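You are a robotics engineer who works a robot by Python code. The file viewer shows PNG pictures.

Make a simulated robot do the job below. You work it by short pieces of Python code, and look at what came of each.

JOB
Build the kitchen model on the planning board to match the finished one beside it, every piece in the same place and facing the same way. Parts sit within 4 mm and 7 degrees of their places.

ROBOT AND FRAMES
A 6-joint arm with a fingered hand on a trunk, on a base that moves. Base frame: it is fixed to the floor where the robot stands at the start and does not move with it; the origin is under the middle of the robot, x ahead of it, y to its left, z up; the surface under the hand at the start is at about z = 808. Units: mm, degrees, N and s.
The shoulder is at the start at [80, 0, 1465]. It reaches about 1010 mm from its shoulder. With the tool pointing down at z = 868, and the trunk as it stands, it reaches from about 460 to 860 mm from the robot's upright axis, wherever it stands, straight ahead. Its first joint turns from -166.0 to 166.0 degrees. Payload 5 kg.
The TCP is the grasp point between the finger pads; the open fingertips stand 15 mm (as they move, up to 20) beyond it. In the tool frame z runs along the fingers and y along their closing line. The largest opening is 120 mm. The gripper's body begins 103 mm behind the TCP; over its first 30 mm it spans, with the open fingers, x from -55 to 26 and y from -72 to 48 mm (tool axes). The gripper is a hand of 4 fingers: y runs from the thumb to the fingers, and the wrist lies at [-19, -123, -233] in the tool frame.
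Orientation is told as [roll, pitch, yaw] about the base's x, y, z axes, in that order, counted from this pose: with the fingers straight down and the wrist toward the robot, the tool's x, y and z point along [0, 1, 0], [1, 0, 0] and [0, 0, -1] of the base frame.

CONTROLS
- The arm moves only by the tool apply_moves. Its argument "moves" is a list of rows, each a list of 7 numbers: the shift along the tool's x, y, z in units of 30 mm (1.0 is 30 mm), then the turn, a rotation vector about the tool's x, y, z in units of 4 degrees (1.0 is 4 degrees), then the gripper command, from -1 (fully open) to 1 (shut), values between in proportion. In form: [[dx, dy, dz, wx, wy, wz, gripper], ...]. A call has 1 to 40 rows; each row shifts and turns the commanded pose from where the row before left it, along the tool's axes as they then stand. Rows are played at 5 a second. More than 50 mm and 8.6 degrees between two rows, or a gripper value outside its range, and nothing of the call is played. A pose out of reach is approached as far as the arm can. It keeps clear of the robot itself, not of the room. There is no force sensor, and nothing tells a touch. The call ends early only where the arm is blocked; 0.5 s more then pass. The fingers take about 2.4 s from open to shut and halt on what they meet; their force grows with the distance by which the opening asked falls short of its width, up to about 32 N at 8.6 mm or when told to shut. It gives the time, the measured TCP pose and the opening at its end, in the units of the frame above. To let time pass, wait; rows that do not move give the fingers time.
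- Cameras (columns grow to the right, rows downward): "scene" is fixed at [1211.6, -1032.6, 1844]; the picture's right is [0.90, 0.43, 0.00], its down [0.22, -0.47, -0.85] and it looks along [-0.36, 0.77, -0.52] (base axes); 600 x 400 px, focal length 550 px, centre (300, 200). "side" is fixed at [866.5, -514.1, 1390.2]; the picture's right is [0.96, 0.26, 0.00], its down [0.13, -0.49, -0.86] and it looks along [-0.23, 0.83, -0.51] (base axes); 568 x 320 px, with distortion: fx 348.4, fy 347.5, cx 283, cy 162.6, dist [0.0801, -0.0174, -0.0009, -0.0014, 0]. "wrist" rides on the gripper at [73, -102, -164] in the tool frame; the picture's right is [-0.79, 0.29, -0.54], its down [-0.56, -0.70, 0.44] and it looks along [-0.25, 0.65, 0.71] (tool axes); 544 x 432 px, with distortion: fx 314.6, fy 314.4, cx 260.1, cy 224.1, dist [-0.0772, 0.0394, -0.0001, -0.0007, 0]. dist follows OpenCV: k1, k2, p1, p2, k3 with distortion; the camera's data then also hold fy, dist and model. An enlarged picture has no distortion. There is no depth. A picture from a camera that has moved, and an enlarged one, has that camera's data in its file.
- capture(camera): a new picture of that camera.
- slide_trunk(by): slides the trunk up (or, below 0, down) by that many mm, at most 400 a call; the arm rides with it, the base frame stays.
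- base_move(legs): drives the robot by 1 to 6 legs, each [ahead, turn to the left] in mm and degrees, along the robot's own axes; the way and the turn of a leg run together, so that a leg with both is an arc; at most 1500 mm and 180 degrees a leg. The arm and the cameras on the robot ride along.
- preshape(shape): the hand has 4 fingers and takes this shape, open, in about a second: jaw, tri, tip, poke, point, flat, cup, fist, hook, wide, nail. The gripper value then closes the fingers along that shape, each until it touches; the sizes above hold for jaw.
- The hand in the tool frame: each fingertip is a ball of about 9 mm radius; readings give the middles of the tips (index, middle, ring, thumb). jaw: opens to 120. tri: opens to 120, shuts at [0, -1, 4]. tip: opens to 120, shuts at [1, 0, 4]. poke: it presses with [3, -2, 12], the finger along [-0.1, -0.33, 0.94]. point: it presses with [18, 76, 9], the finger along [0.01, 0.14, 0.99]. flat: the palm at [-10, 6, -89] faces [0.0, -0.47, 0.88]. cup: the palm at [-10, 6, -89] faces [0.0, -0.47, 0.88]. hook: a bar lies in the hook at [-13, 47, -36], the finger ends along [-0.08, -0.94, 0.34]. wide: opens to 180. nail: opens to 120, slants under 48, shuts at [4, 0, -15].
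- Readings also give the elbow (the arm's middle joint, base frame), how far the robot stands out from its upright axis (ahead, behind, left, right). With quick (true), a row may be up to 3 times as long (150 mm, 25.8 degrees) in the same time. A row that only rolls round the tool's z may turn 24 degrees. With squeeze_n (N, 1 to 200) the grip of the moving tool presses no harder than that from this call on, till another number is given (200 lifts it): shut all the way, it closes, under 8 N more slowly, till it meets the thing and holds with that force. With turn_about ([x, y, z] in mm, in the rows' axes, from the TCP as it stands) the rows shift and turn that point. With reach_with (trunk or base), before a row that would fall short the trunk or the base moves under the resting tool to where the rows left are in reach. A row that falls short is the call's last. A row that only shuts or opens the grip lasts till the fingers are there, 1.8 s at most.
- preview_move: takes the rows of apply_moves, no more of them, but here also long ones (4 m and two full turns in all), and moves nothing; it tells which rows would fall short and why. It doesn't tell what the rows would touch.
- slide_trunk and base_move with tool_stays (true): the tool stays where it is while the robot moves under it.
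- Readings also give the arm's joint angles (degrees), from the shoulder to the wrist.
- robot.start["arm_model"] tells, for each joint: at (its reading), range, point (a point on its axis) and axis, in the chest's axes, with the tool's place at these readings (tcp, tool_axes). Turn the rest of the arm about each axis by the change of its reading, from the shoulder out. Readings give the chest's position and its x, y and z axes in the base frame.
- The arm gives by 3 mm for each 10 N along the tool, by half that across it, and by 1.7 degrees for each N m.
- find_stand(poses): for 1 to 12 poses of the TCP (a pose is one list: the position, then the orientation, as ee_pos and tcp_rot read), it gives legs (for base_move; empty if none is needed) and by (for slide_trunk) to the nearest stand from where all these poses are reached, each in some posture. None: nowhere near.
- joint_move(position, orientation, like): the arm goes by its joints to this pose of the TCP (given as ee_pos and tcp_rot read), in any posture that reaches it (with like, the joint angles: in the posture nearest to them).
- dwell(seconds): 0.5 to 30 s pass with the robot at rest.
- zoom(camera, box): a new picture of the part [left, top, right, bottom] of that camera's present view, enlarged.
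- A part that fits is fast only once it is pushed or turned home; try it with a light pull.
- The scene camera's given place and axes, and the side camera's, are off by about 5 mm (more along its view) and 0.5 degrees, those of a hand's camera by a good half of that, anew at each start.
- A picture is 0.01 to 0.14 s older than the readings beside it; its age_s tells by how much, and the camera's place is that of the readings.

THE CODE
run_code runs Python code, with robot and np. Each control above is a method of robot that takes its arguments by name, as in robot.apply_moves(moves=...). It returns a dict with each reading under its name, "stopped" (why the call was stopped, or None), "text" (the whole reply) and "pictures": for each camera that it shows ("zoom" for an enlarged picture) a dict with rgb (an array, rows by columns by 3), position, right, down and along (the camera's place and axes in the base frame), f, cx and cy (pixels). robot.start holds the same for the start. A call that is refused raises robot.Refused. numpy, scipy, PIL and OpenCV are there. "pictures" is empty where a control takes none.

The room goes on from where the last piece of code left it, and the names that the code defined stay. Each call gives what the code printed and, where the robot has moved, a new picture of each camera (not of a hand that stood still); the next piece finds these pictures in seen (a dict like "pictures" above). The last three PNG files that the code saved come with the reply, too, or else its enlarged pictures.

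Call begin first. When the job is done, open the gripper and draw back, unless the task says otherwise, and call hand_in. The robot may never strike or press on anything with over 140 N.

Request:
begin()

```text
The code runs in /workdir/runs/start0.
t: 0.0
ee_pos: [456.6, 357.6, 1112.0]
tcp_rot: [0.1, 0.0, 0.0]
finger_gap: 119.8
shape: jaw
fingertips: [[7.6, 68.0, 4.2], [-14.3, 69.0, 5.8], [-36.0, 69.0, -0.5], [0.1, -69.3, 1.8]]
joint angles: [-53.1, 21.2, 0.0, 121.0, -31.8, -114.2, 32.6]
elbow: [189.0, 147.7, 1100.0]
trunk travel left (down, up): [-744.0, 96.0]
robot x, y, heading: [2.2, -0.9, -0.1]
stands out: [548.0, 296.0, 449.0, 338.0]
chest position: [-0.6, 0.7, 1465.4]
chest axes: [[1.0, 0.0, -0.0001], [0.0, 1.0, -0.0001], [0.0001, 0.0001, 1.0]]
at 0 s; pictures: scene, wrist, side
```

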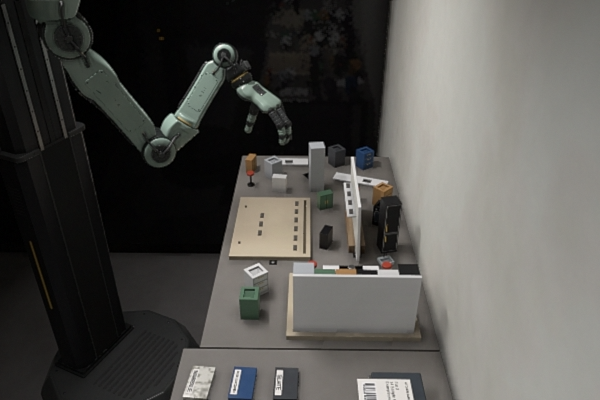

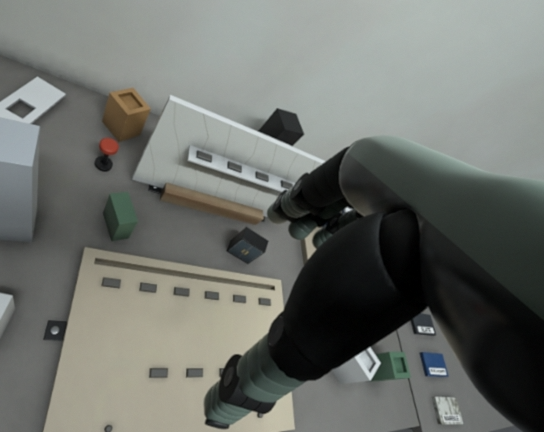

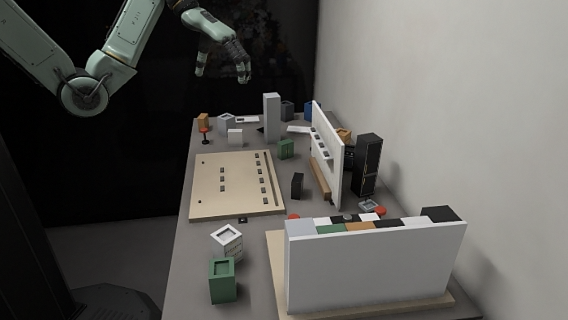

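```python
import pprint, time
s=robot.start
for k,v in s.items():
    if k=='pictures':
        for c,p in v.items():
            print(c,{a:(b if a!='rgb' else b.shape) for a,b in p.items()})
    else: print(k,v)
from PIL import Image
def sv(p,name,scale=1):
    im=Image.fromarray(np.asarray(p['rgb']).astype(np.uint8))
    if scale!=1: im=im.resize((int(im.width*scale),int(im.height*scale)),Image.LANCZOS)
    im.save(name)
r=robot.zoom(camera='scene',box=[220,130,430,270]); print({a:(b if a!='rgb' else b.shape) for a,b in r['pictures']['zoom'].items()})
sv(r['pictures']['zoom'],'a.png',1.5)
r=robot.zoom(camera='scene',box=[220,220,430,360]); sv(r['pictures']['zoom'],'b.png',1.5)
r=robot.zoom(camera='side',box=[180,80,400,230]); sv(r['pictures']['zoom'],'c.png',1.5)
```

```text
stopped None
text t: 0.0
ee_pos: [456.6, 357.6, 1112.0]
tcp_rot: [0.1, 0.0, 0.0]
finger_gap: 119.8
shape: jaw
fingertips: [[7.6, 68.0, 4.2], [-14.3, 69.0, 5.8], [-36.0, 69.0, -0.5], [0.1, -69.3, 1.8]]
joint angles: [-53.1, 21.2, 0.0, 121.0, -31.8, -114.2, 32.6]
elbow: [189.0, 147.7, 1100.0]
trunk travel left (down, up): [-744.0, 96.0]
robot x, y, heading: [2.2, -0.9, -0.1]
stands out: [548.0, 296.0, 449.0, 338.0]
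chest position: [-0.6, 0.7, 1465.4]
chest axes: [[1.0, 0.0, -0.0001], [0.0, 1.0, -0.0001], [0.0001, 0.0001, 1.0]]
t 0.0
ee_pos [456.6, 357.6, 1112.0]
tcp_rot [0.1, 0.0, 0.0]
finger_gap 119.8
shape jaw
fingertips [[7.6, 68.0, 4.2], [-14.3, 69.0, 5.8], [-36.0, 69.0, -0.5], [0.1, -69.3, 1.8]]
joint angles [-53.1, 21.2, 0.0, 121.0, -31.8, -114.2, 32.6]
elbow [189.0, 147.7, 1100.0]
trunk travel left (down, up) [-744.0, 96.0]
robot x, y, heading [2.2, -0.9, -0.1]
stands out [548.0, 296.0, 449.0, 338.0]
chest position [-0.6, 0.7, 1465.4]
chest axes [[1.0, 0.0, -0.0001], [0.0, 1.0, -0.0001], [0.0001, 0.0001, 1.0]]
scene {'position': array([ 1211.6, -1032.6,  1844. ]), 'right': array([0.9047, 0.4261, 0.    ]), 'down': array([ 0.2232, -0.4739, -0.8518]), 'along': array([-0.363 ,  0.7707, -0.5238]), 'f': 549.5, 'cx': 300.0, 'cy': 200.0, 'age_s': 0.098, 'rgb': (400, 600, 3)}
wrist {'position': array([ 353.9,  431.2, 1273.6]), 'right': array([ 0.2887, -0.7894,  0.5417]), 'down': array([-0.7015, -0.5595, -0.4413]), 'along': array([ 0.6515, -0.2527, -0.7154]), 'f': 314.6, 'cx': 260.1, 'cy': 224.1, 'fy': 314.4, 'dist': array([-0.0772,  0.0394, -0.0001, -0.0007,  0.    ]), 'model': 'radial', 'age_s': 0.033, 'rgb': (432, 544, 3)}
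side {'position': array([ 866.5, -514.1, 1390.2]), 'right': array([0.9644, 0.2643, 0.    ]), 'down': array([ 0.1336, -0.4876, -0.8628]), 'along': array([-0.2281,  0.8321, -0.5056]), 'f': 348.4, 'cx': 283.0, 'cy': 162.6, 'fy': 347.5, 'dist': array([ 0.0801, -0.0174, -0.0009, -0.0014,  0.    ]), 'model': 'radial', 'age_s': 0.086, 'rgb': (320, 568, 3)}
arm_model {'at': [-53.14, 21.19, 0.0, 120.95, -31.82, -114.16, 32.61], 'range': [[-164.0, 164.0], [-66.0, 124.0], [0.0, 0.0], [2.0, 147.0], [-164.0, 164.0], [-115.0, 115.0], [-172.0, 172.0]], 'point': [[79.9, -0.2, 105.1], [79.9, -0.2, 0.1], [106.4, 35.2, -113.8], [189.9, 146.5, -365.5], [248.2, 224.3, -303.4], [333.3, 337.8, -120.8], [375.4, 337.8, -176.8]], 'axis': [[0.0001, 0.0001, -1.0], [0.8001, -0.5998, 0.0], [0.0, 0.0, 0.0], [0.8001, -0.5998, 0.0], [0.368, 0.4909, 0.7897], [0.4301, -0.8428, 0.3235], [0.6015, 0.0003, -0.7989]], 'slides': [False, False, False, False, False, False, False], 'tcp': [456.1, 357.4, -353.9], 'tool_axes': [[0.0005, 1.0, 0.0008], [1.0, -0.0005, -0.0004], [-0.0004, 0.0008, -1.0]]}
{'position': array([ 1211.6, -1032.6,  1844. ]), 'right': array([0.9047, 0.4261, 0.    ]), 'down': array([ 0.2232, -0.4739, -0.8518]), 'along': array([-0.363 ,  0.7707, -0.5238]), 'f': 1570.0, 'cx': 228.6, 'cy': 200.0, 'age_s': 0.098, 'rgb': (400, 600, 3)}
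at 0 s; pictures: a.png, b.png, c.png
```

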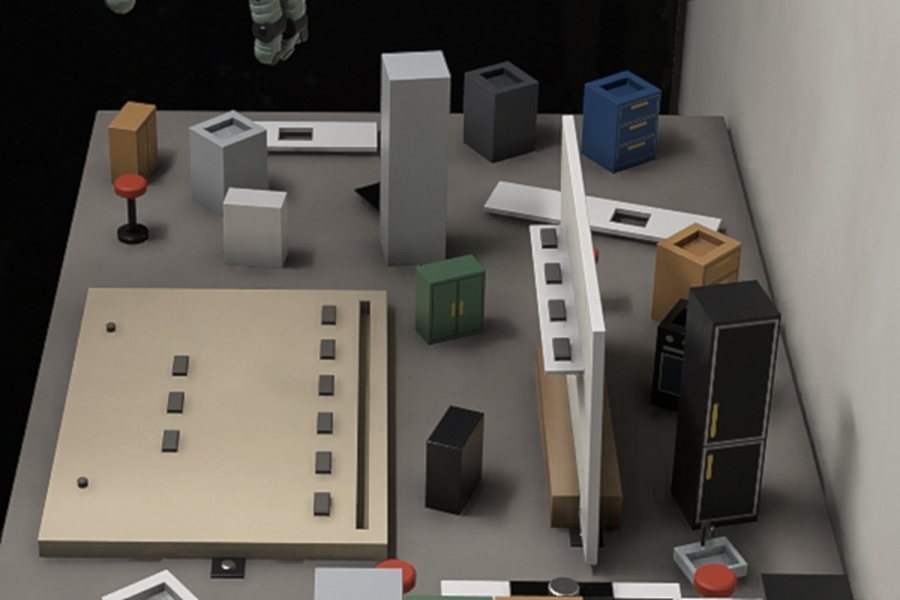

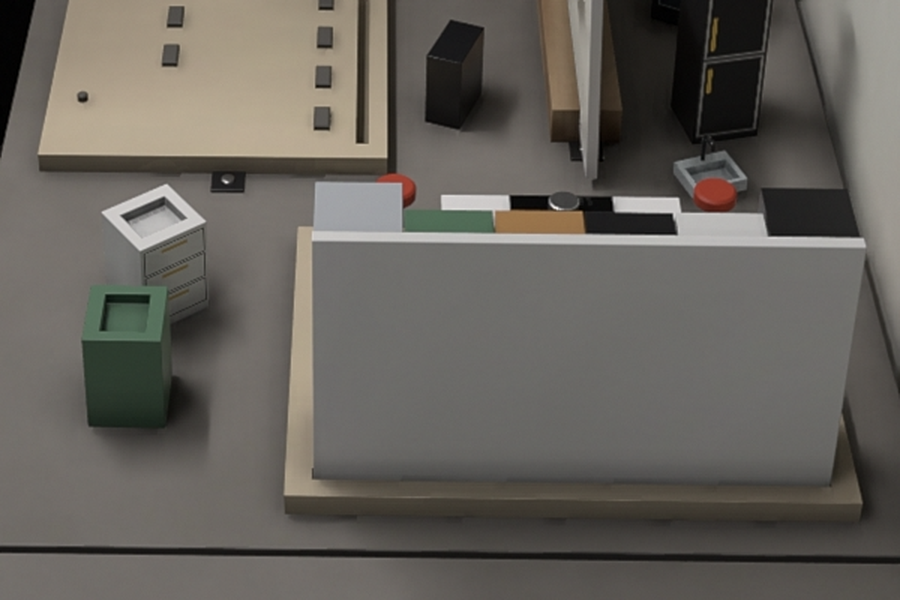

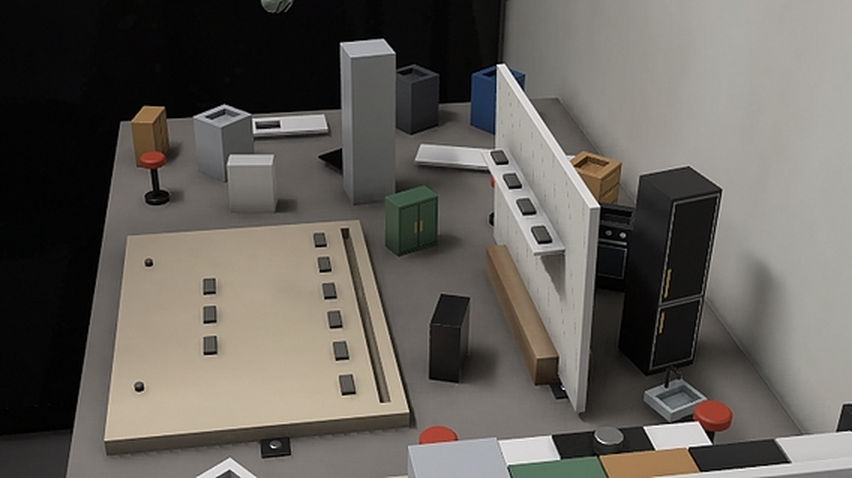

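```python
import cv2, pickle, os
from scipy.spatial.transform import Rotation as Rot
np.set_printoptions(precision=1,suppress=True,linewidth=160)
R0=np.array([[0,1,0],[1,0,0],[0,0,-1.]]).T
def rpy2R(rpy): return Rot.from_euler('xyz',rpy,degrees=True).as_matrix()@R0
def R2rpy(R): return Rot.from_matrix(R@R0.T).as_euler('xyz',degrees=True)
def camK(p):
    K=np.array([[p['f'],0,p['cx']],[0,p.get('fy',p['f']),p['cy']],[0,0,1.]])
    d=np.array(p.get('dist',np.zeros(5)),float)
    Rc=np.array([p['right'],p['down'],p['along']],float)
    u,_,vt=np.linalg.svd(Rc); Rc=u@vt
    return K,d,Rc,np.array(p['position'],float)
def proj(p,X):
    K,d,Rc,c=camK(p); X=np.atleast_2d(np.array(X,float))
    Y=(X-c)@Rc.T; x=Y[:,0]/Y[:,2]; y=Y[:,1]/Y[:,2]; r2=x*x+y*y
    f=1+d[0]*r2+d[1]*r2*r2+d[4]*r2**3
    xd=x*f+2*d[2]*x*y+d[3]*(r2+2*x*x); yd=y*f+d[2]*(r2+2*y*y)+2*d[3]*x*y
    return np.stack([K[0,0]*xd+K[0,2],K[1,1]*yd+K[1,2]],1)
def ray(p,uv):
    K,d,Rc,c=camK(p)
    n=cv2.undistortPoints(np.array(uv,float).reshape(-1,1,2),K,d).reshape(-1,2)
    v=np.c_[n,np.ones(len(n))]@Rc
    return c,v/np.linalg.norm(v,axis=1)[:,None]
def onz(p,uv,z):
    c,v=ray(p,uv); t=(z-c[2])/v[:,2]; return c+v*t[:,None]
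def tri(obs):
    A=np.zeros((3,3));b=np.zeros(3);L=[]
    for p,uv in obs:
        c,v=ray(p,[uv]);v=v[0];M=np.eye(3)-np.outer(v,v);A+=M;b+=M@c;L.append((M,c))
    X=np.linalg.solve(A,b); return X,[round(float(np.linalg.norm(M@(X-c))),1) for M,c in L]
def ortho(p,z,x0,x1,y0,y1,s=1.0,grid=50):
    # image: right = -y, up = +x
    ys=np.arange(y1,y0,-1/s); xs=np.arange(x1,x0,-1/s)
    Y,X=np.meshgrid(ys,xs); P=np.stack([X.ravel(),Y.ravel(),np.full(X.size,z)],1)
    uv=proj(p,P).reshape(X.shape+(2,)).astype(np.float32)
    im=cv2.remap(np.asarray(p['rgb']).astype(np.uint8),uv[...,0],uv[...,1],cv2.INTER_CUBIC)
    if grid:
        for x in np.arange(np.ceil(x0/grid)*grid,x1,grid):
            r=int(round((x1-x)*s)); cv2.line(im,(0,r),(12,r),(255,255,0),1); cv2.putText(im,str(int(x)),(14,r+4),0,0.35,(255,255,0),1)
            for y in np.arange(np.ceil(y0/grid)*grid,y1,grid):
                cv2.circle(im,(int(round((y1-y)*s)),r),1,(0,255,255),-1)
        for y in np.arange(np.ceil(y0/grid)*grid,y1,grid):
            c=int(round((y1-y)*s)); cv2.line(im,(c,0),(c,12),(255,255,0),1); cv2.putText(im,str(int(y)),(c-12,24),0,0.35,(255,255,0),1)
    return im
S0=robot.start['pictures']
Image.fromarray(ortho(S0['scene'],808,300,1100,-450,850,0.9)).save('a.png')
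Image.fromarray(ortho(S0['side'],808,300,1100,-450,850,0.9)).save('b.png')
sv(S0['wrist'],'c.png',2)
```

```text
at 0 s; pictures: a.png, b.png, c.png
```

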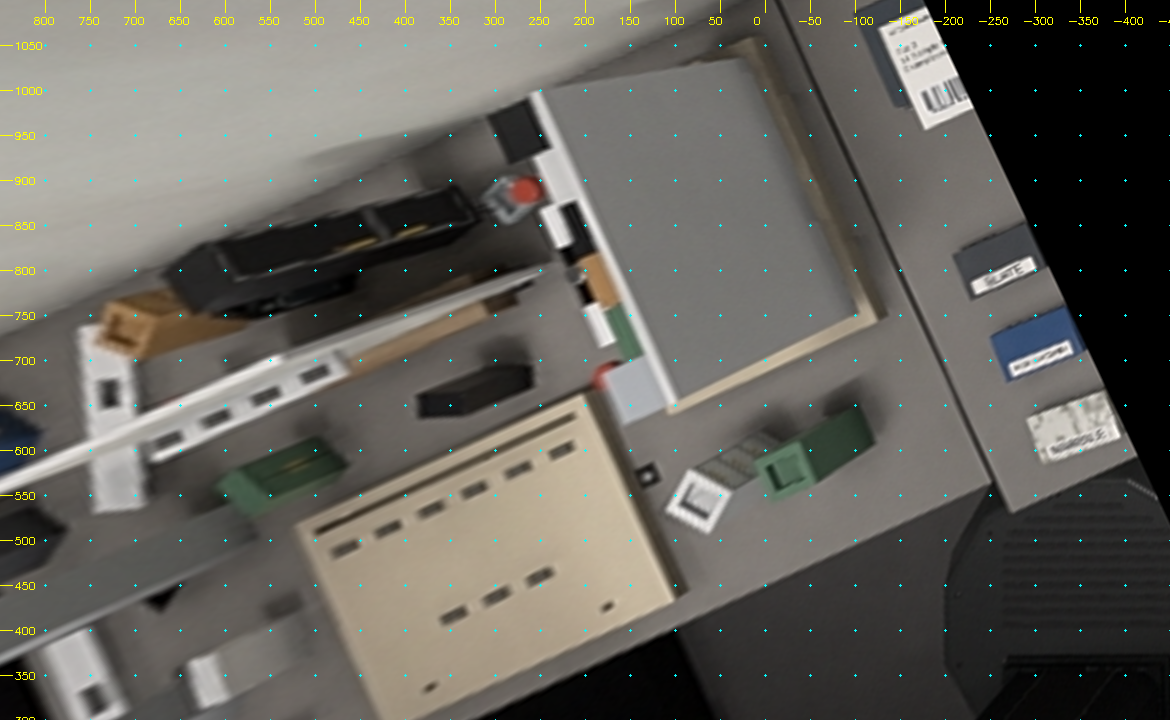

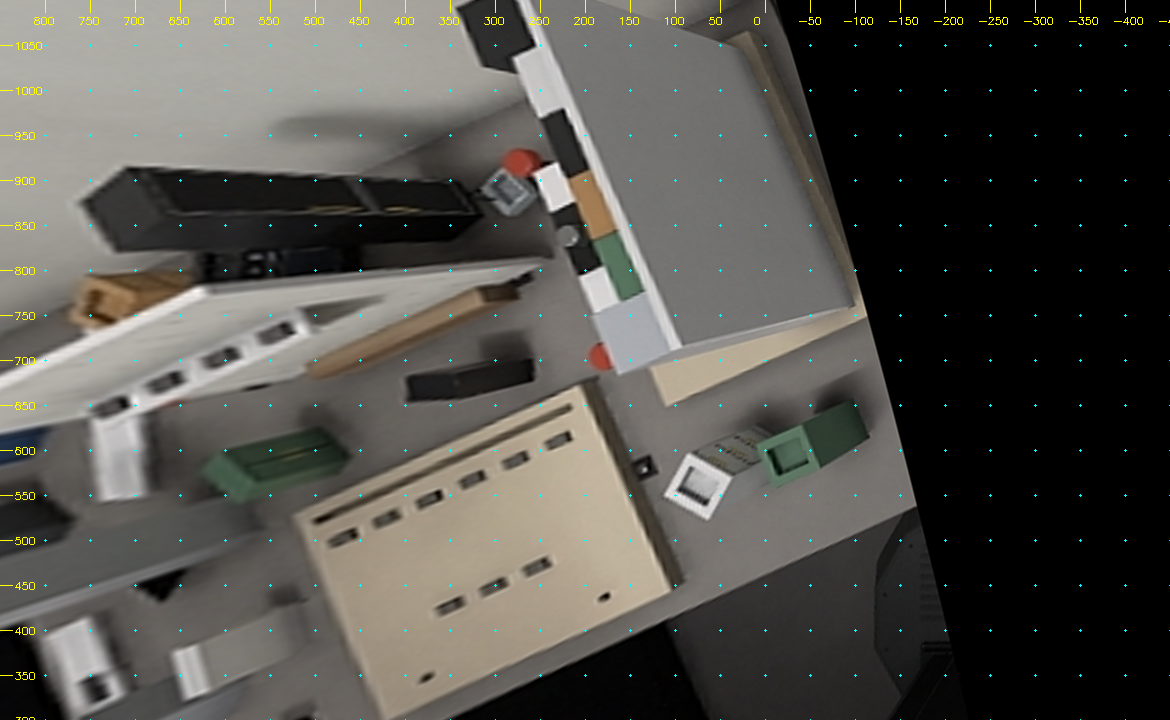

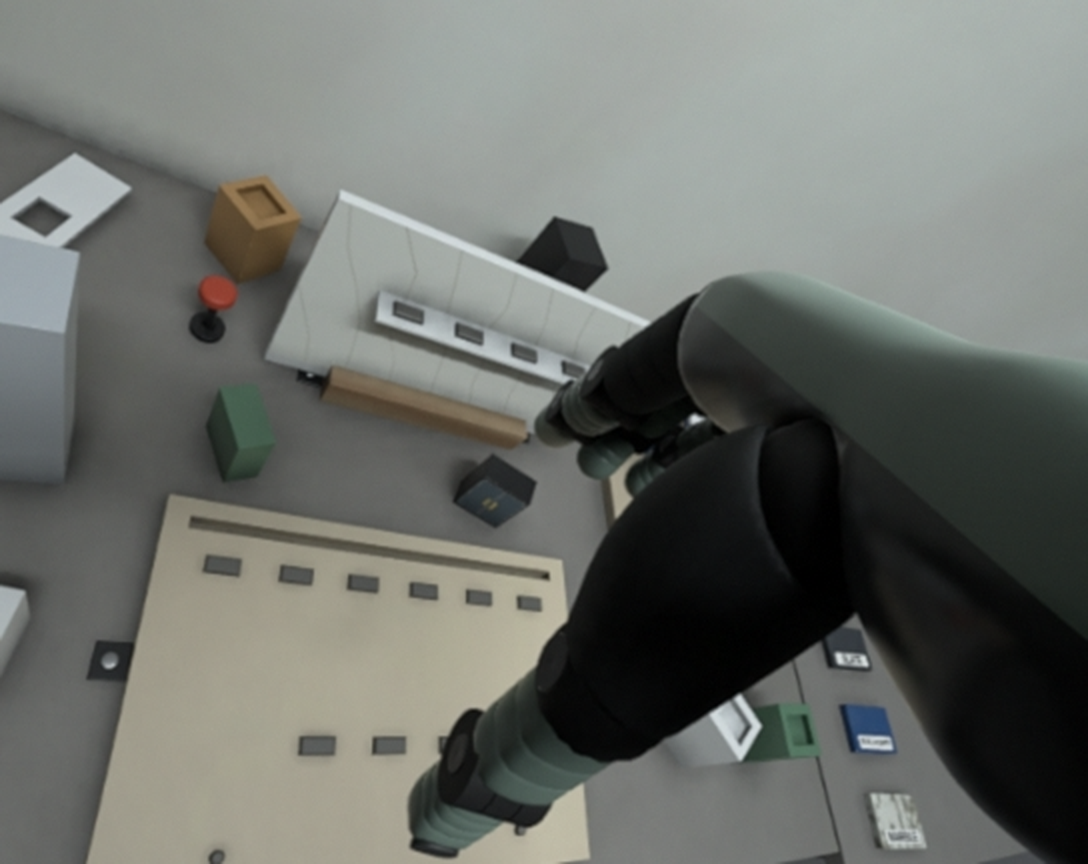

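```python
TH=25.0
def Rz(a): return Rot.from_euler('z',a,degrees=True).as_matrix()
RT=Rz(TH)
def T2B(p): return np.array(p,float)@RT.T
def B2T(p): return np.array(p,float)@RT
state={'last':robot.start,'grip':-1.0}
def upd(r):
    state['last']=r
    if r.get('stopped'): print('STOPPED:',r['stopped'])
    return r
def cur():
    r=state['last']; return np.array(r['ee_pos'],float),rpy2R(r['tcp_rot'])
def rows_between(p0,Ra,p1,Rb,g,step=30,rstep=6):
    rv=Rot.from_matrix(Ra.T@Rb).as_rotvec(); d=p1-p0
    n=int(max(1,np.ceil(np.linalg.norm(d)/step),np.ceil(np.degrees(np.linalg.norm(rv))/rstep)))
    rows=[];R=Ra.copy()
    for i in range(n):
        rows.append(list(R.T@d/n/30)+list(np.degrees(rv)/n/4)+[g]); R=R@Rot.from_rotvec(rv/n).as_matrix()
    return [[float(x) for x in r] for r in rows]
AM=robot.start['arm_model']
JI=[0,1,3,4,5,6]
def fk(q,chest=None):
    # q: 7 joint angles ; returns tcp,R, points (chest axes)
    R=np.eye(3);t=np.zeros(3);pts=[]
    for i in JI:
        a=np.array(AM['axis'][i]);a=a/np.linalg.norm(a);p=np.array(AM['point'][i])
        pts.append(R@p+t)
        Ri=Rot.from_rotvec(a*np.radians(q[i]-AM['at'][i])).as_matrix()
        t=R@(p-Ri@p)+t; R=R@Ri
    return R@np.array(AM['tcp'])+t,R@np.array(AM['tool_axes']).T,np.array(pts)
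from scipy.optimize import least_squares
def ik(p,R,q0=None,cp=None,cR=None):
    r=state['last']
    if q0 is None:q0=r['joint angles']
    if cp is None: cp=np.array(r['chest position'])
    if cR is None: cR=np.array(r['chest axes']).T
    pc=cR.T@(p-cp);Rc=cR.T@R
    def full(x): q=np.zeros(7);q[JI]=x;return q
    def f(x):
        a,b,_=fk(full(x)); return np.r_[a-pc,np.degrees(Rot.from_matrix(b.T@Rc).as_rotvec())*5]
    lo=np.array([AM['range'][i][0] for i in JI]);hi=np.array([AM['range'][i][1] for i in JI])
    s=least_squares(f,np.clip(np.array(q0,float)[JI],lo+.01,hi-.01),bounds=(lo,hi))
    q=full(s.x); return q,float(np.linalg.norm(s.fun)),fk(q)[2]@cR.T+cp
CAMP=np.array([73,-102,-164.]);CAMR=np.array([[-0.79,0.29,-0.54],[-0.56,-0.70,0.44],[-0.25,0.65,0.71]])
p,R=cur(); w=S0['wrist']
CAMP=R.T@(w['position']-p); CAMR=np.array([w['right'],w['down'],w['along']])@R
print(CAMP); print(np.round(CAMR,3).tolist())
def orthoT(p,z,u0,u1,v0,v1,s=1.0,grid=50):
    vs=v1-np.arange(int((v1-v0)*s))/s; us=u1-np.arange(int((u1-u0)*s))/s
    V,U=np.meshgrid(vs,us); P=T2B(np.stack([U.ravel(),V.ravel(),np.full(U.size,z)],1))
    uv=proj(p,P).reshape(U.shape+(2,)).astype(np.float32)
    im=cv2.remap(np.asarray(p['rgb']).astype(np.uint8),uv[...,0],uv[...,1],cv2.INTER_CUBIC)
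    if grid:
        for x in np.arange(np.ceil(u0/grid)*grid,u1,grid):
            r=int(round((u1-x)*s)); cv2.line(im,(0,r),(12,r),(255,255,0),1); cv2.putText(im,str(int(x)),(14,r+4),0,0.35,(255,255,0),1)
            for y in np.arange(np.ceil(v0/grid)*grid,v1,grid):
                cv2.circle(im,(int(round((v1-y)*s)),r),1,(0,255,255),-1)
        for y in np.arange(np.ceil(v0/grid)*grid,v1,grid):
            c=int(round((v1-y)*s)); cv2.line(im,(c,0),(c,12),(255,255,0),1); cv2.putText(im,str(int(y)),(c-12,24),0,0.35,(255,255,0),1)
    return im
Image.fromarray(orthoT(S0['scene'],808,350,1100,-550,750,0.9)).save('a.png')
def RTool(yaw,pitch=0,roll=0): return RT@rpy2R([roll,pitch,yaw])
for pos,yaw in [([750,-50,1130],-69),([700,-50,1130],-45),([650,0,1130],-45),([600,-50,1130],-45)]:
    q,e,pts=ik(T2B(pos),RTool(yaw)); print(pos,yaw,q,round(e,1),B2T(pts[2]))
```

```text
[  73.9 -102.7 -161.5]
[[-0.788, 0.289, -0.543], [-0.56, -0.702, 0.44], [-0.254, 0.652, 0.715]]
[750, -50, 1130] -69 [ -33.4   45.5    0.    78.   -38.5 -109.3   59.6] 0.0 [ 386.2   13.3 1207.7]
[700, -50, 1130] -45 [ -31.1   34.3    0.   100.4  -29.3 -107.1   35.3] 0.0 [ 332.3   -5.3 1151.1]
[650, 0, 1130] -45 [ -37.5   29.9    0.   109.1  -33.5 -113.    37. ] 0.0 [ 303.1   18.3 1131.9]
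[600, -50, 1130] -45 [ -32.5   23.7    0.   120.3  -32.  -115.    31.1] 3.3 [ 269.2   -7.  1108.1]
at 0 s; pictures: a.png
```

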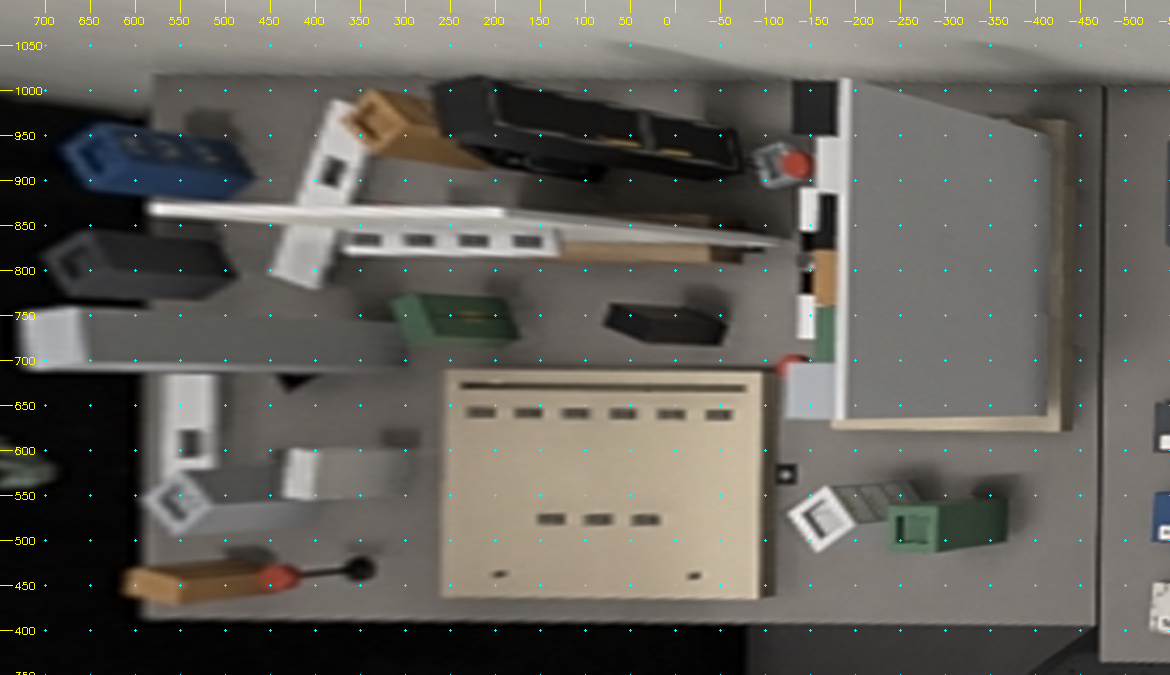

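```python
def play(rows,**kw):
    r=None
    for i in range(0,len(rows),40):
        r=upd(robot.apply_moves(moves=rows[i:i+40],**kw))
        if r.get('stopped'): break
    return r
def goto(pT,R,g=None,step=30,rstep=6,verbose=True,**kw):
    if g is None:g=state['grip']
    state['grip']=g
    p0,Ra=cur()
    r=play(rows_between(p0,Ra,T2B(pT),R,g,step,rstep),**kw)
    p,Rn=cur()
    if verbose: print('at',B2T(p),'err',B2T(p)-np.array(pT),'rot',np.degrees(RT.T@Rot.from_matrix(Rn@R.T).as_rotvec()),'gap',r['finger_gap'],'q',np.array(r['joint angles']))
    return r
r=upd(robot.preshape(shape='fist'))
print(r['text'])
r=goto([720,-20,1130],RTool(-69))
print(r['text']); print(r['pictures'].keys())
```

```text
t: 1.6
ee_pos: [456.4, 357.6, 1112.3]
tcp_rot: [0.1, 0.0, -0.1]
finger_gap: 0.0
shape: fist
fingertips: [[8.6, -4.1, -60.0], [-12.5, -9.0, -64.7], [-33.0, -13.0, -68.4], [38.8, 36.1, -23.9]]
joint angles: [-53.1, 21.2, 0.0, 121.0, -31.8, -114.2, 32.6]
elbow: [189.0, 147.7, 1100.0]
trunk travel left (down, up): [-744.0, 96.0]
robot x, y, heading: [2.2, -0.9, -0.1]
stands out: [508.0, 296.0, 449.0, 338.0]
chest position: [-0.8, 0.6, 1465.4]
chest axes: [[1.0, 0.0, 0.0001], [0.0, 1.0, -0.0001], [-0.0001, 0.0001, 1.0]]
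at [ 721.2  -20.6 1128.1] err [ 1.2 -0.6 -1.9] rot [ 0.2 -0.   0.1] gap 0.0 q [ -36.5   42.2    0.    84.4  -40.  -113.5   59.6]
t: 3.7
ee_pos: [662.4, 286.1, 1128.1]
tcp_rot: [0.1, 0.2, -43.9]
finger_gap: 0.0
shape: fist
fingertips: [[8.2, -6.0, -67.6], [-12.7, -7.4, -68.3], [-33.1, -11.8, -73.9], [25.1, 20.9, -23.2]]
joint angles: [-36.5, 42.2, 0.0, 84.4, -40.0, -113.5, 59.6]
elbow: [321.0, 180.3, 1189.7]
joints allow a turn about the tool's z of: [0.0, -160.0]
trunk travel left (down, up): [-744.0, 96.0]
robot x, y, heading: [2.2, -0.9, -0.1]
stands out: [714.0, 296.0, 439.0, 338.0]
chest position: [-0.2, 0.7, 1465.4]
chest axes: [[1.0, 0.0, -0.0003], [0.0, 1.0, -0.0001], [0.0003, 0.0001, 1.0]]
dict_keys([])
at 4 s; pictures: scene, wrist, side
```

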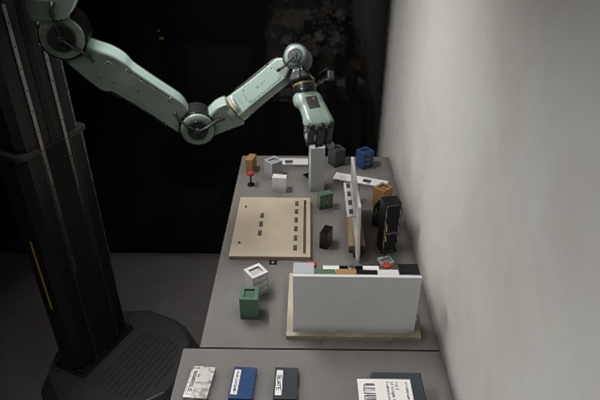

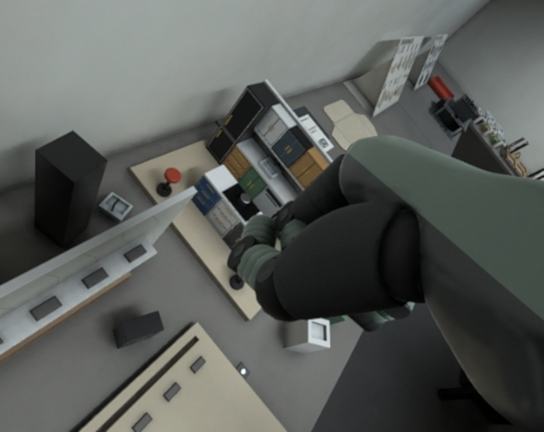

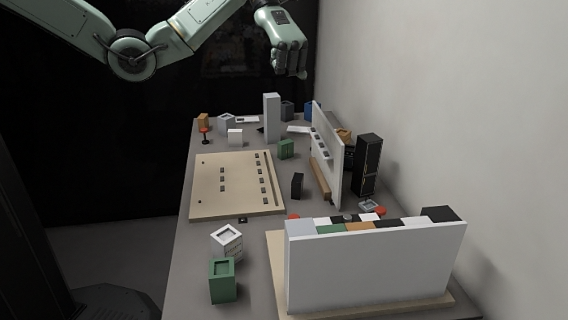

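```python
HB=np.array([[x,y,z] for x in(-60,34) for y in(-62,50) for z in(-155,-13)]+[[73,-102,-164],[110,-130,-190],[-19,-123,-233]],float)
def look_opts(cT,tT,px=(135,200),umax=960,zmin=1030):
    w=S0['wrist']; c=T2B(cT); d=T2B(tT)-c; d/=np.linalg.norm(d)
    dc=np.array([(px[0]-w['cx'])/w['f'],(px[1]-w['cy'])/w['f'],1]); dt=CAMR.T@dc; dt/=np.linalg.norm(dt)
    Ra=Rot.align_vectors([d],[dt])[0].as_matrix()
    out=[]
    for a in range(0,360,10):
        R=Rot.from_rotvec(d*np.radians(a)).as_matrix()@Ra
        p=c-R@CAMP
        H=B2T(HB@R.T+p)
        if H[:,0].max()>umax or H[:,2].min()<zmin: continue
        q,e,pts=ik(p,R)
        if e>1: continue
        if pts[2][2]<1080: continue
        dq=np.abs(q-np.array(state['last']['joint angles'])).max()
        out.append((dq,B2T(p),R,q,H[:,2].min(),H[:,0].max()))
    out.sort(key=lambda x:x[0]); return out
for o in look_opts([790,20,1170],[790,-320,880]): print(round(o[0]),o[1],R2rpy(RT.T@o[2]),o[3],round(o[4]),round(o[5]))
```

```text
21 [ 698.4 -122.9 1054.8] [ -7.7 -16.3 -88.7] [ -33.5   42.3    0.    63.2  -56.7 -110.9   76.5] 1045 829
22 [ 700.6 -133.1 1066.8] [-15.5 -15.6 -80.1] [ -32.6   43.6    0.    62.7  -57.6 -109.6   65.2] 1053 826
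23 [ 705.6 -143.  1078.4] [-23.2 -13.7 -71.6] [ -31.7   45.3    0.    61.1  -58.  -108.    54.6] 1062 823
26 [ 713.2 -152.2 1089.1] [-30.4 -10.8 -63.6] [ -31.    47.4    0.    58.3  -58.1 -106.    44.7] 1072 822
29 [ 698.9 -112.5 1042.6] [  0.2 -15.9 -97.4] [ -34.4   41.6    0.    62.6  -55.4 -111.6   88.5] 1038 830
30 [ 723.1 -160.3 1098.7] [-37.   -7.  -56.1] [ -30.4   50.     0.    54.4  -57.9 -103.6   35.6] 1081 844
35 [ 735.  -167.2 1106.8] [-43.1  -2.4 -49.1] [ -29.9   53.1    0.    49.   -57.3 -100.9   27.4] 1091 864
43 [ 748.6 -172.7 1113.2] [-48.5   2.9 -42.6] [-29.6  56.8   0.   41.9 -56.6 -97.6  20.2] 1094 882
53 [ 763.4 -176.6 1117.8] [-53.4   8.8 -36.6] [-29.5  62.    0.   31.3 -55.9 -93.4  14.7] 1091 897
at 4 s; pictures: none, as the robot has not moved
```

```python
PICS={}
def cap(cam='wrist',name=None):
    r=robot.capture(camera=cam); p=r['pictures'][cam]
    if 'ee_pos' in r: state['last']={**state['last'],**{k:v for k,v in r.items() if k!='pictures'}}
    p=dict(p); p['ee']=cur()
    if name: PICS[name]=p
    return p
def zoom_at(cam,tT,rad,name=None,base=None):
    # zoom on a sphere of radius rad (mm) round tT
    b=base or cap(cam)
    X=T2B(tT); uv=proj(b,X)[0]; dist=(X-b['position'])@b['along']
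    H,W=b['rgb'].shape[:2]; h=rad*b['f']/dist; w=h*W/H
    h=max(h,H/12);w=max(w,W/12)
    h=min(h,H/2);w=min(w,W/2)
    cx=np.clip(uv[0],w,W-w);cy=np.clip(uv[1],h,H-h)
    r=robot.zoom(camera=cam,box=[int(round(cx-w)),int(round(cy-h)),int(round(cx+w)),int(round(cy+h))])
    p=dict(r['pictures']['zoom']); p['ee']=cur()
    if name: PICS[name]=p
    return p
def upright(p,tT,rad,size=(1000,800),up=(0,0,1)):
    c=np.array(p['position'],float); d=T2B(tT)-c; L=np.linalg.norm(d); d/=L
    rt=np.cross(d,T2B(up)); rt/=np.linalg.norm(rt); dn=np.cross(d,rt)
    f=size[1]/2*L/rad
    U,V=np.meshgrid(np.arange(size[0]),np.arange(size[1]))
    P=c+d+((U.ravel()-size[0]/2)/f)[:,None]*rt+((V.ravel()-size[1]/2)/f)[:,None]*dn
    uv=proj(p,P).reshape(U.shape+(2,)).astype(np.float32)
    im=cv2.remap(np.asarray(p['rgb']).astype(np.uint8),uv[...,0],uv[...,1],cv2.INTER_CUBIC)
    return dict(rgb=im,position=c,right=rt,down=dn,along=d,f=f,cx=size[0]/2,cy=size[1]/2)
def gam(im,g=0.7): return (255*(np.asarray(im)/255.)**g).astype(np.uint8)
def svi(im,name): Image.fromarray(im).save(name)
o=look_opts([790,20,1170],[790,-320,880])[1]
goto(o[1],o[2])
b=cap('wrist','m1')
z=zoom_at('wrist',[790,-320,890],190,'m1z',b); svi(gam(upright(z,[790,-320,890],170)['rgb']),'a.png')
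z=zoom_at('wrist',[860,-370,900],100,'m1za',b); svi(gam(upright(z,[860,-370,900],100)['rgb']),'b.png')
z=zoom_at('wrist',[730,-370,900],100,'m1zb',b); svi(gam(upright(z,[730,-370,900],100)['rgb']),'c.png')
```

```text
at [ 699.  -135.2 1068. ] err [-1.7 -2.   1.2] rot [-0.2  0.1 -0.2] gap 0.0 q [ -32.6   43.6    0.    62.8  -57.9 -109.9   65. ]
at 5 s; pictures: scene, wrist, side, a.png, b.png, c.png
```

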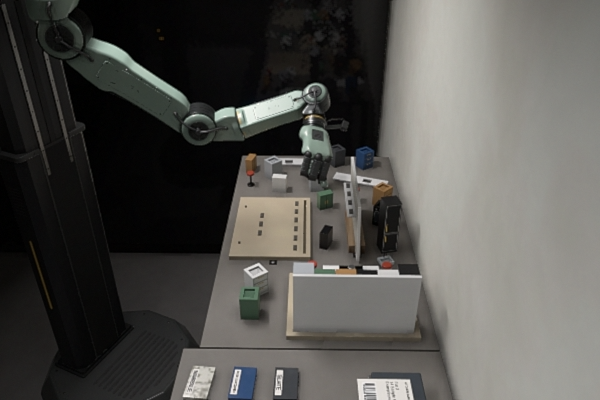

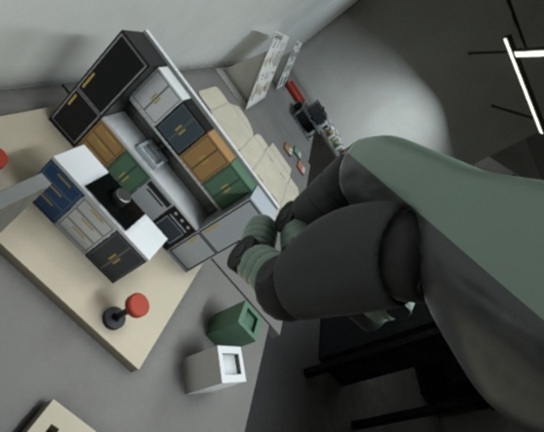

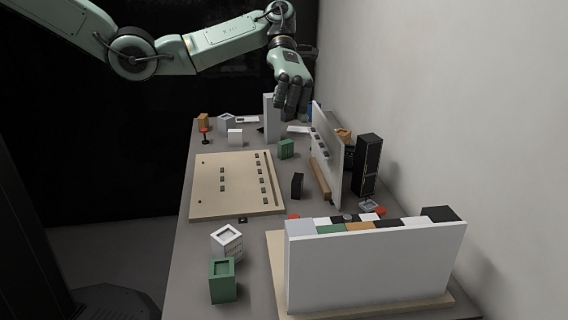

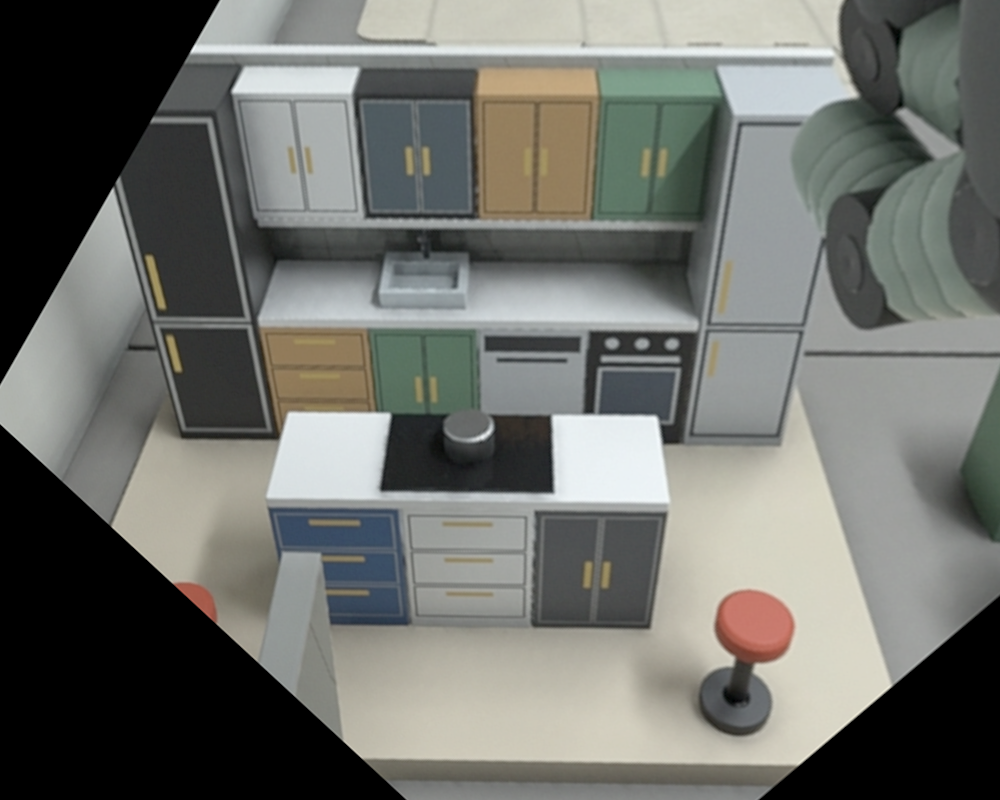

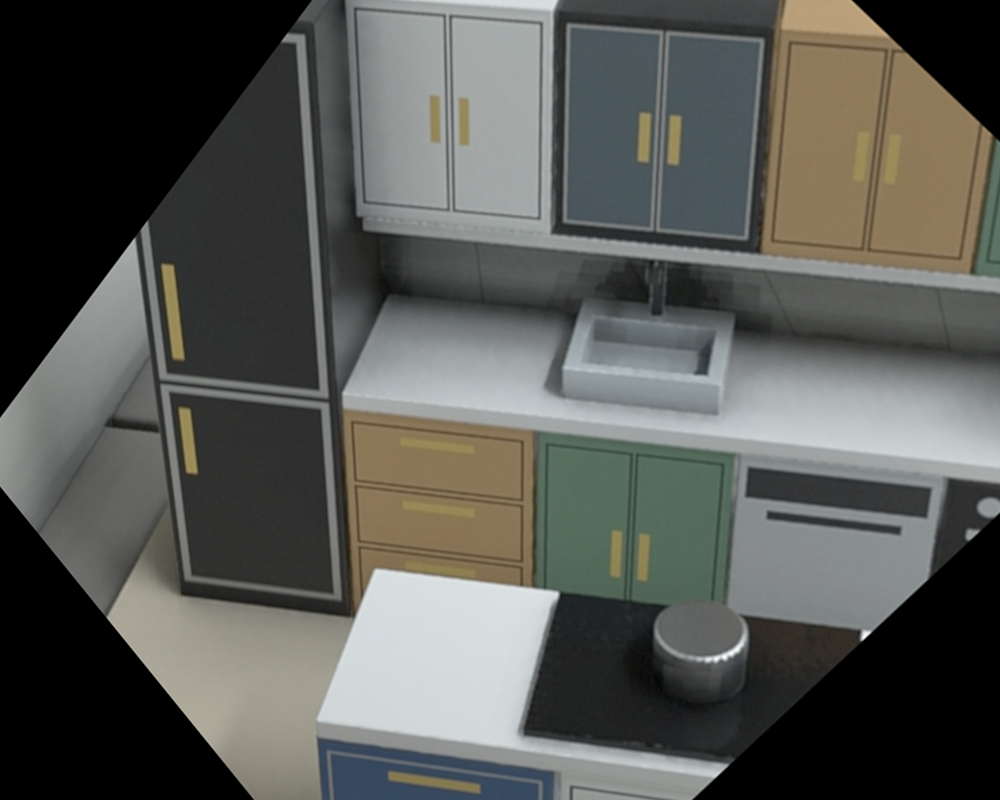

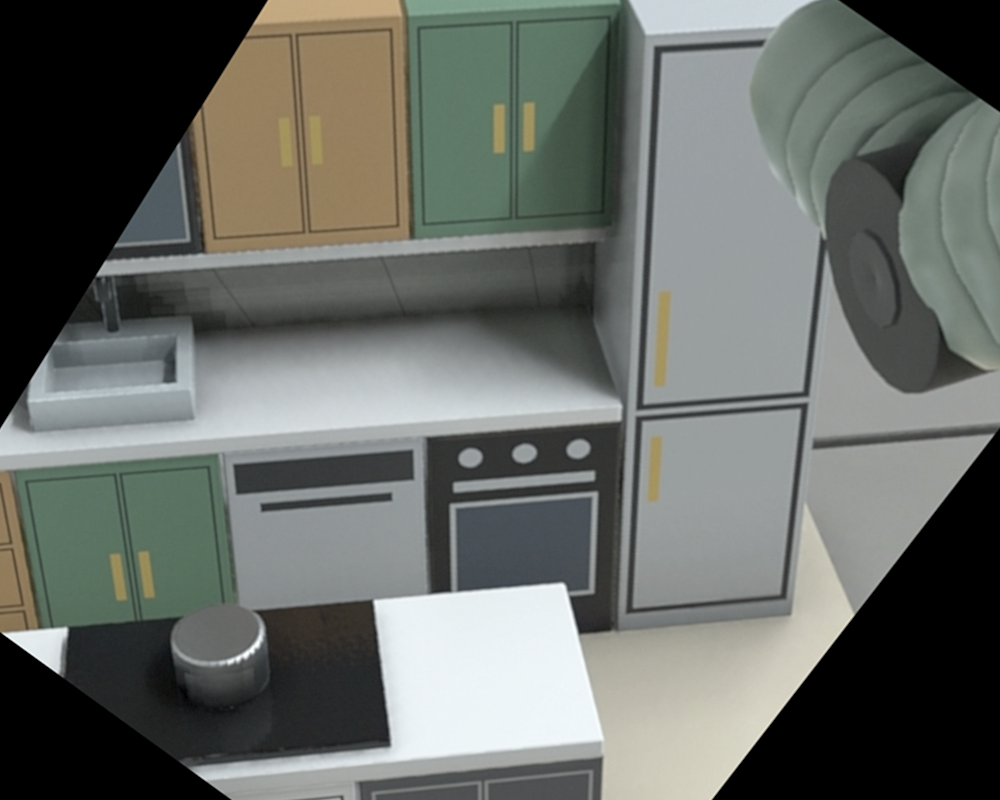

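```python
def look(cT,tT,px=(135,200),k=0,**kw):
    os_=look_opts(cT,tT,px,**kw)
    if not os_: print('no pose'); return None
    o=os_[k]; print('plan',o[1],R2rpy(RT.T@o[2]),o[3],round(o[4]),round(o[5]))
    return goto(o[1],o[2])
p,R=cur(); goto(B2T(p)+[0,0,30],R)
upd(robot.slide_trunk(by=60)); print(state['last']['chest position'],B2T(cur()[0]))
for c,t in [([780,-150,1230],[790,-320,860]),([600,-150,1200],[760,-320,880]),([560,80,1200],[570,80,820]),([600,400,1230],[620,430,830]),([760,380,1230],[860,400,830]),([800,50,1250],[900,50,830])]:
    os_=look_opts(c,t); print(c,len(os_))
    for o in os_[:2]: print('   ',round(o[0]),o[1],R2rpy(RT.T@o[2]),o[3],round(o[4]),round(o[5]))
```

```text
at [ 700.5 -135.7 1099. ] err [ 1.5 -0.5  1. ] rot [-0.1 -0.1  0.1] gap 0.0 q [ -32.5   44.7    0.    65.7  -59.1 -111.8   61.3]
[1.1, -0.9, 1522.3] [ 700.5 -134.7 1156.7]
[780, -150, 1230] 11
    29 [ 700.  -259.9 1076.4] [-14.1   9.5 -71.3] [ -13.1   44.7    0.    62.5  -30.6 -100.9   46.1] 1072 812
    29 [ 707.5 -272.6 1082.4] [-18.1  10.9 -63. ] [-12.5  47.2   0.   58.5 -30.6 -98.2  36.4] 1075 813
[600, -150, 1200] 18
    37 [ 603.  -286.5 1046.9] [ -2.5  -2.7 -52.5] [ -6.1  16.2   0.  103.1 -22.5 -85.8  27.7] 1055 661
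    39 [ 596.3 -275.3 1037.6] [  3.3  -1.7 -60.8] [ -6.7  14.2   0.  104.4 -22.9 -86.5  38.3] 1045 649
[560, 80, 1200] 0
[600, 400, 1230] 1
    75 [ 674.5  349.3 1045.7] [-5.2 28.1 44.3] [-57.8  62.2   0.   24.8  -2.4 -77.4 -14.1] 1031 792
[760, 380, 1230] 0
[800, 50, 1250] 10
    53 [ 780.4  -15.9 1056.7] [  3.9  23.4 -40.8] [-25.5  48.    0.   55.   -6.6 -90.6  42.6] 1045 878
    53 [ 792.5  -26.  1059.6] [  1.9  22.  -31.9] [-25.   51.1   0.   49.4  -6.6 -87.   32.4] 1051 897
at 7 s; pictures: scene, wrist, side
```

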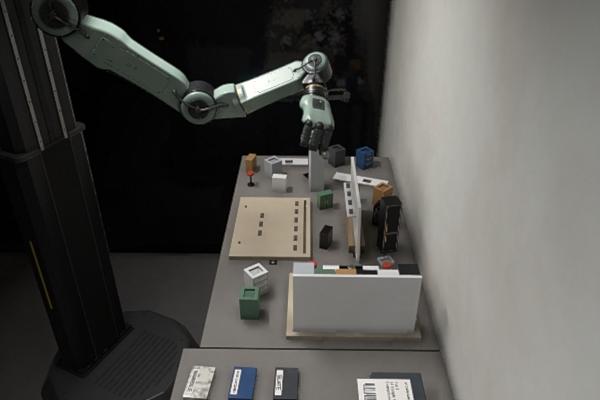

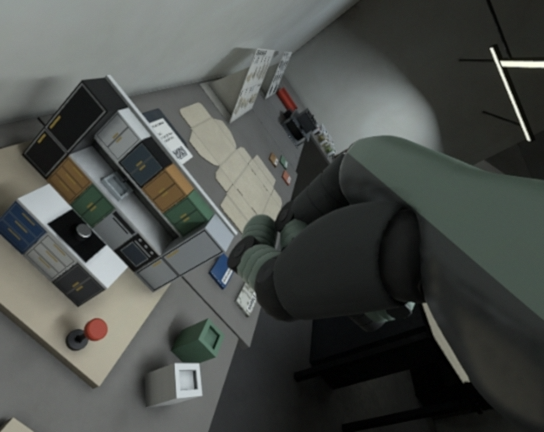

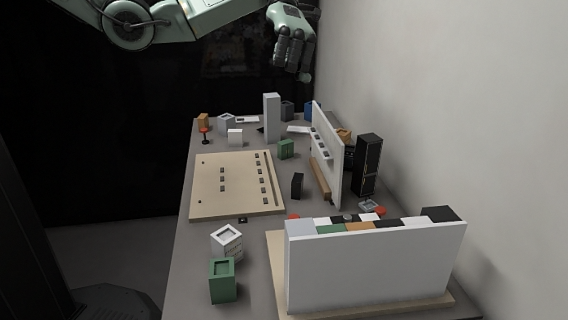

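```python
b=cap('wrist','m2')
z=zoom_at('wrist',[790,-320,890],190,'m2z',b); svi(gam(upright(z,[790,-320,890],170)['rgb']),'a.png')
look([780,-150,1230],[790,-320,860])
b=cap('wrist','m3')
z=zoom_at('wrist',[790,-320,880],190,'m3z',b); svi(gam(upright(z,[790,-320,880],170)['rgb']),'b.png')
z=zoom_at('wrist',[790,-300,890],100,'m3za',b)
look([600,-150,1200],[760,-320,880])
b=cap('wrist','m4')
z=zoom_at('wrist',[770,-320,880],190,'m4z',b); svi(gam(upright(z,[770,-320,880],170)['rgb']),'c.png')
```

```text
plan [ 700.  -259.9 1076.4] [-14.1   9.5 -71.3] [ -13.1   44.7    0.    62.5  -30.6 -100.9   46.1] 1072 812
at [ 702.6 -259.1 1076.9] err [2.6 0.7 0.5] rot [0.2 0.3 0.2] gap 0.0 q [ -13.1   45.3    0.    61.6  -30.4 -100.9   46. ]
plan [ 622.5 -303.4 1065.6] [-14.2  -2.2 -35.8] [ -5.8  20.6   0.   99.5 -21.7 -84.3   7.2] 1068 700
at [ 620.9 -303.2 1066.4] err [-1.6  0.1  0.8] rot [-0.4 -0.5 -0.4] gap 0.0 q [ -6.   20.1   0.  100.  -22.2 -84.    7.7]
at 10 s; pictures: scene, wrist, side, a.png, b.png, c.png
```

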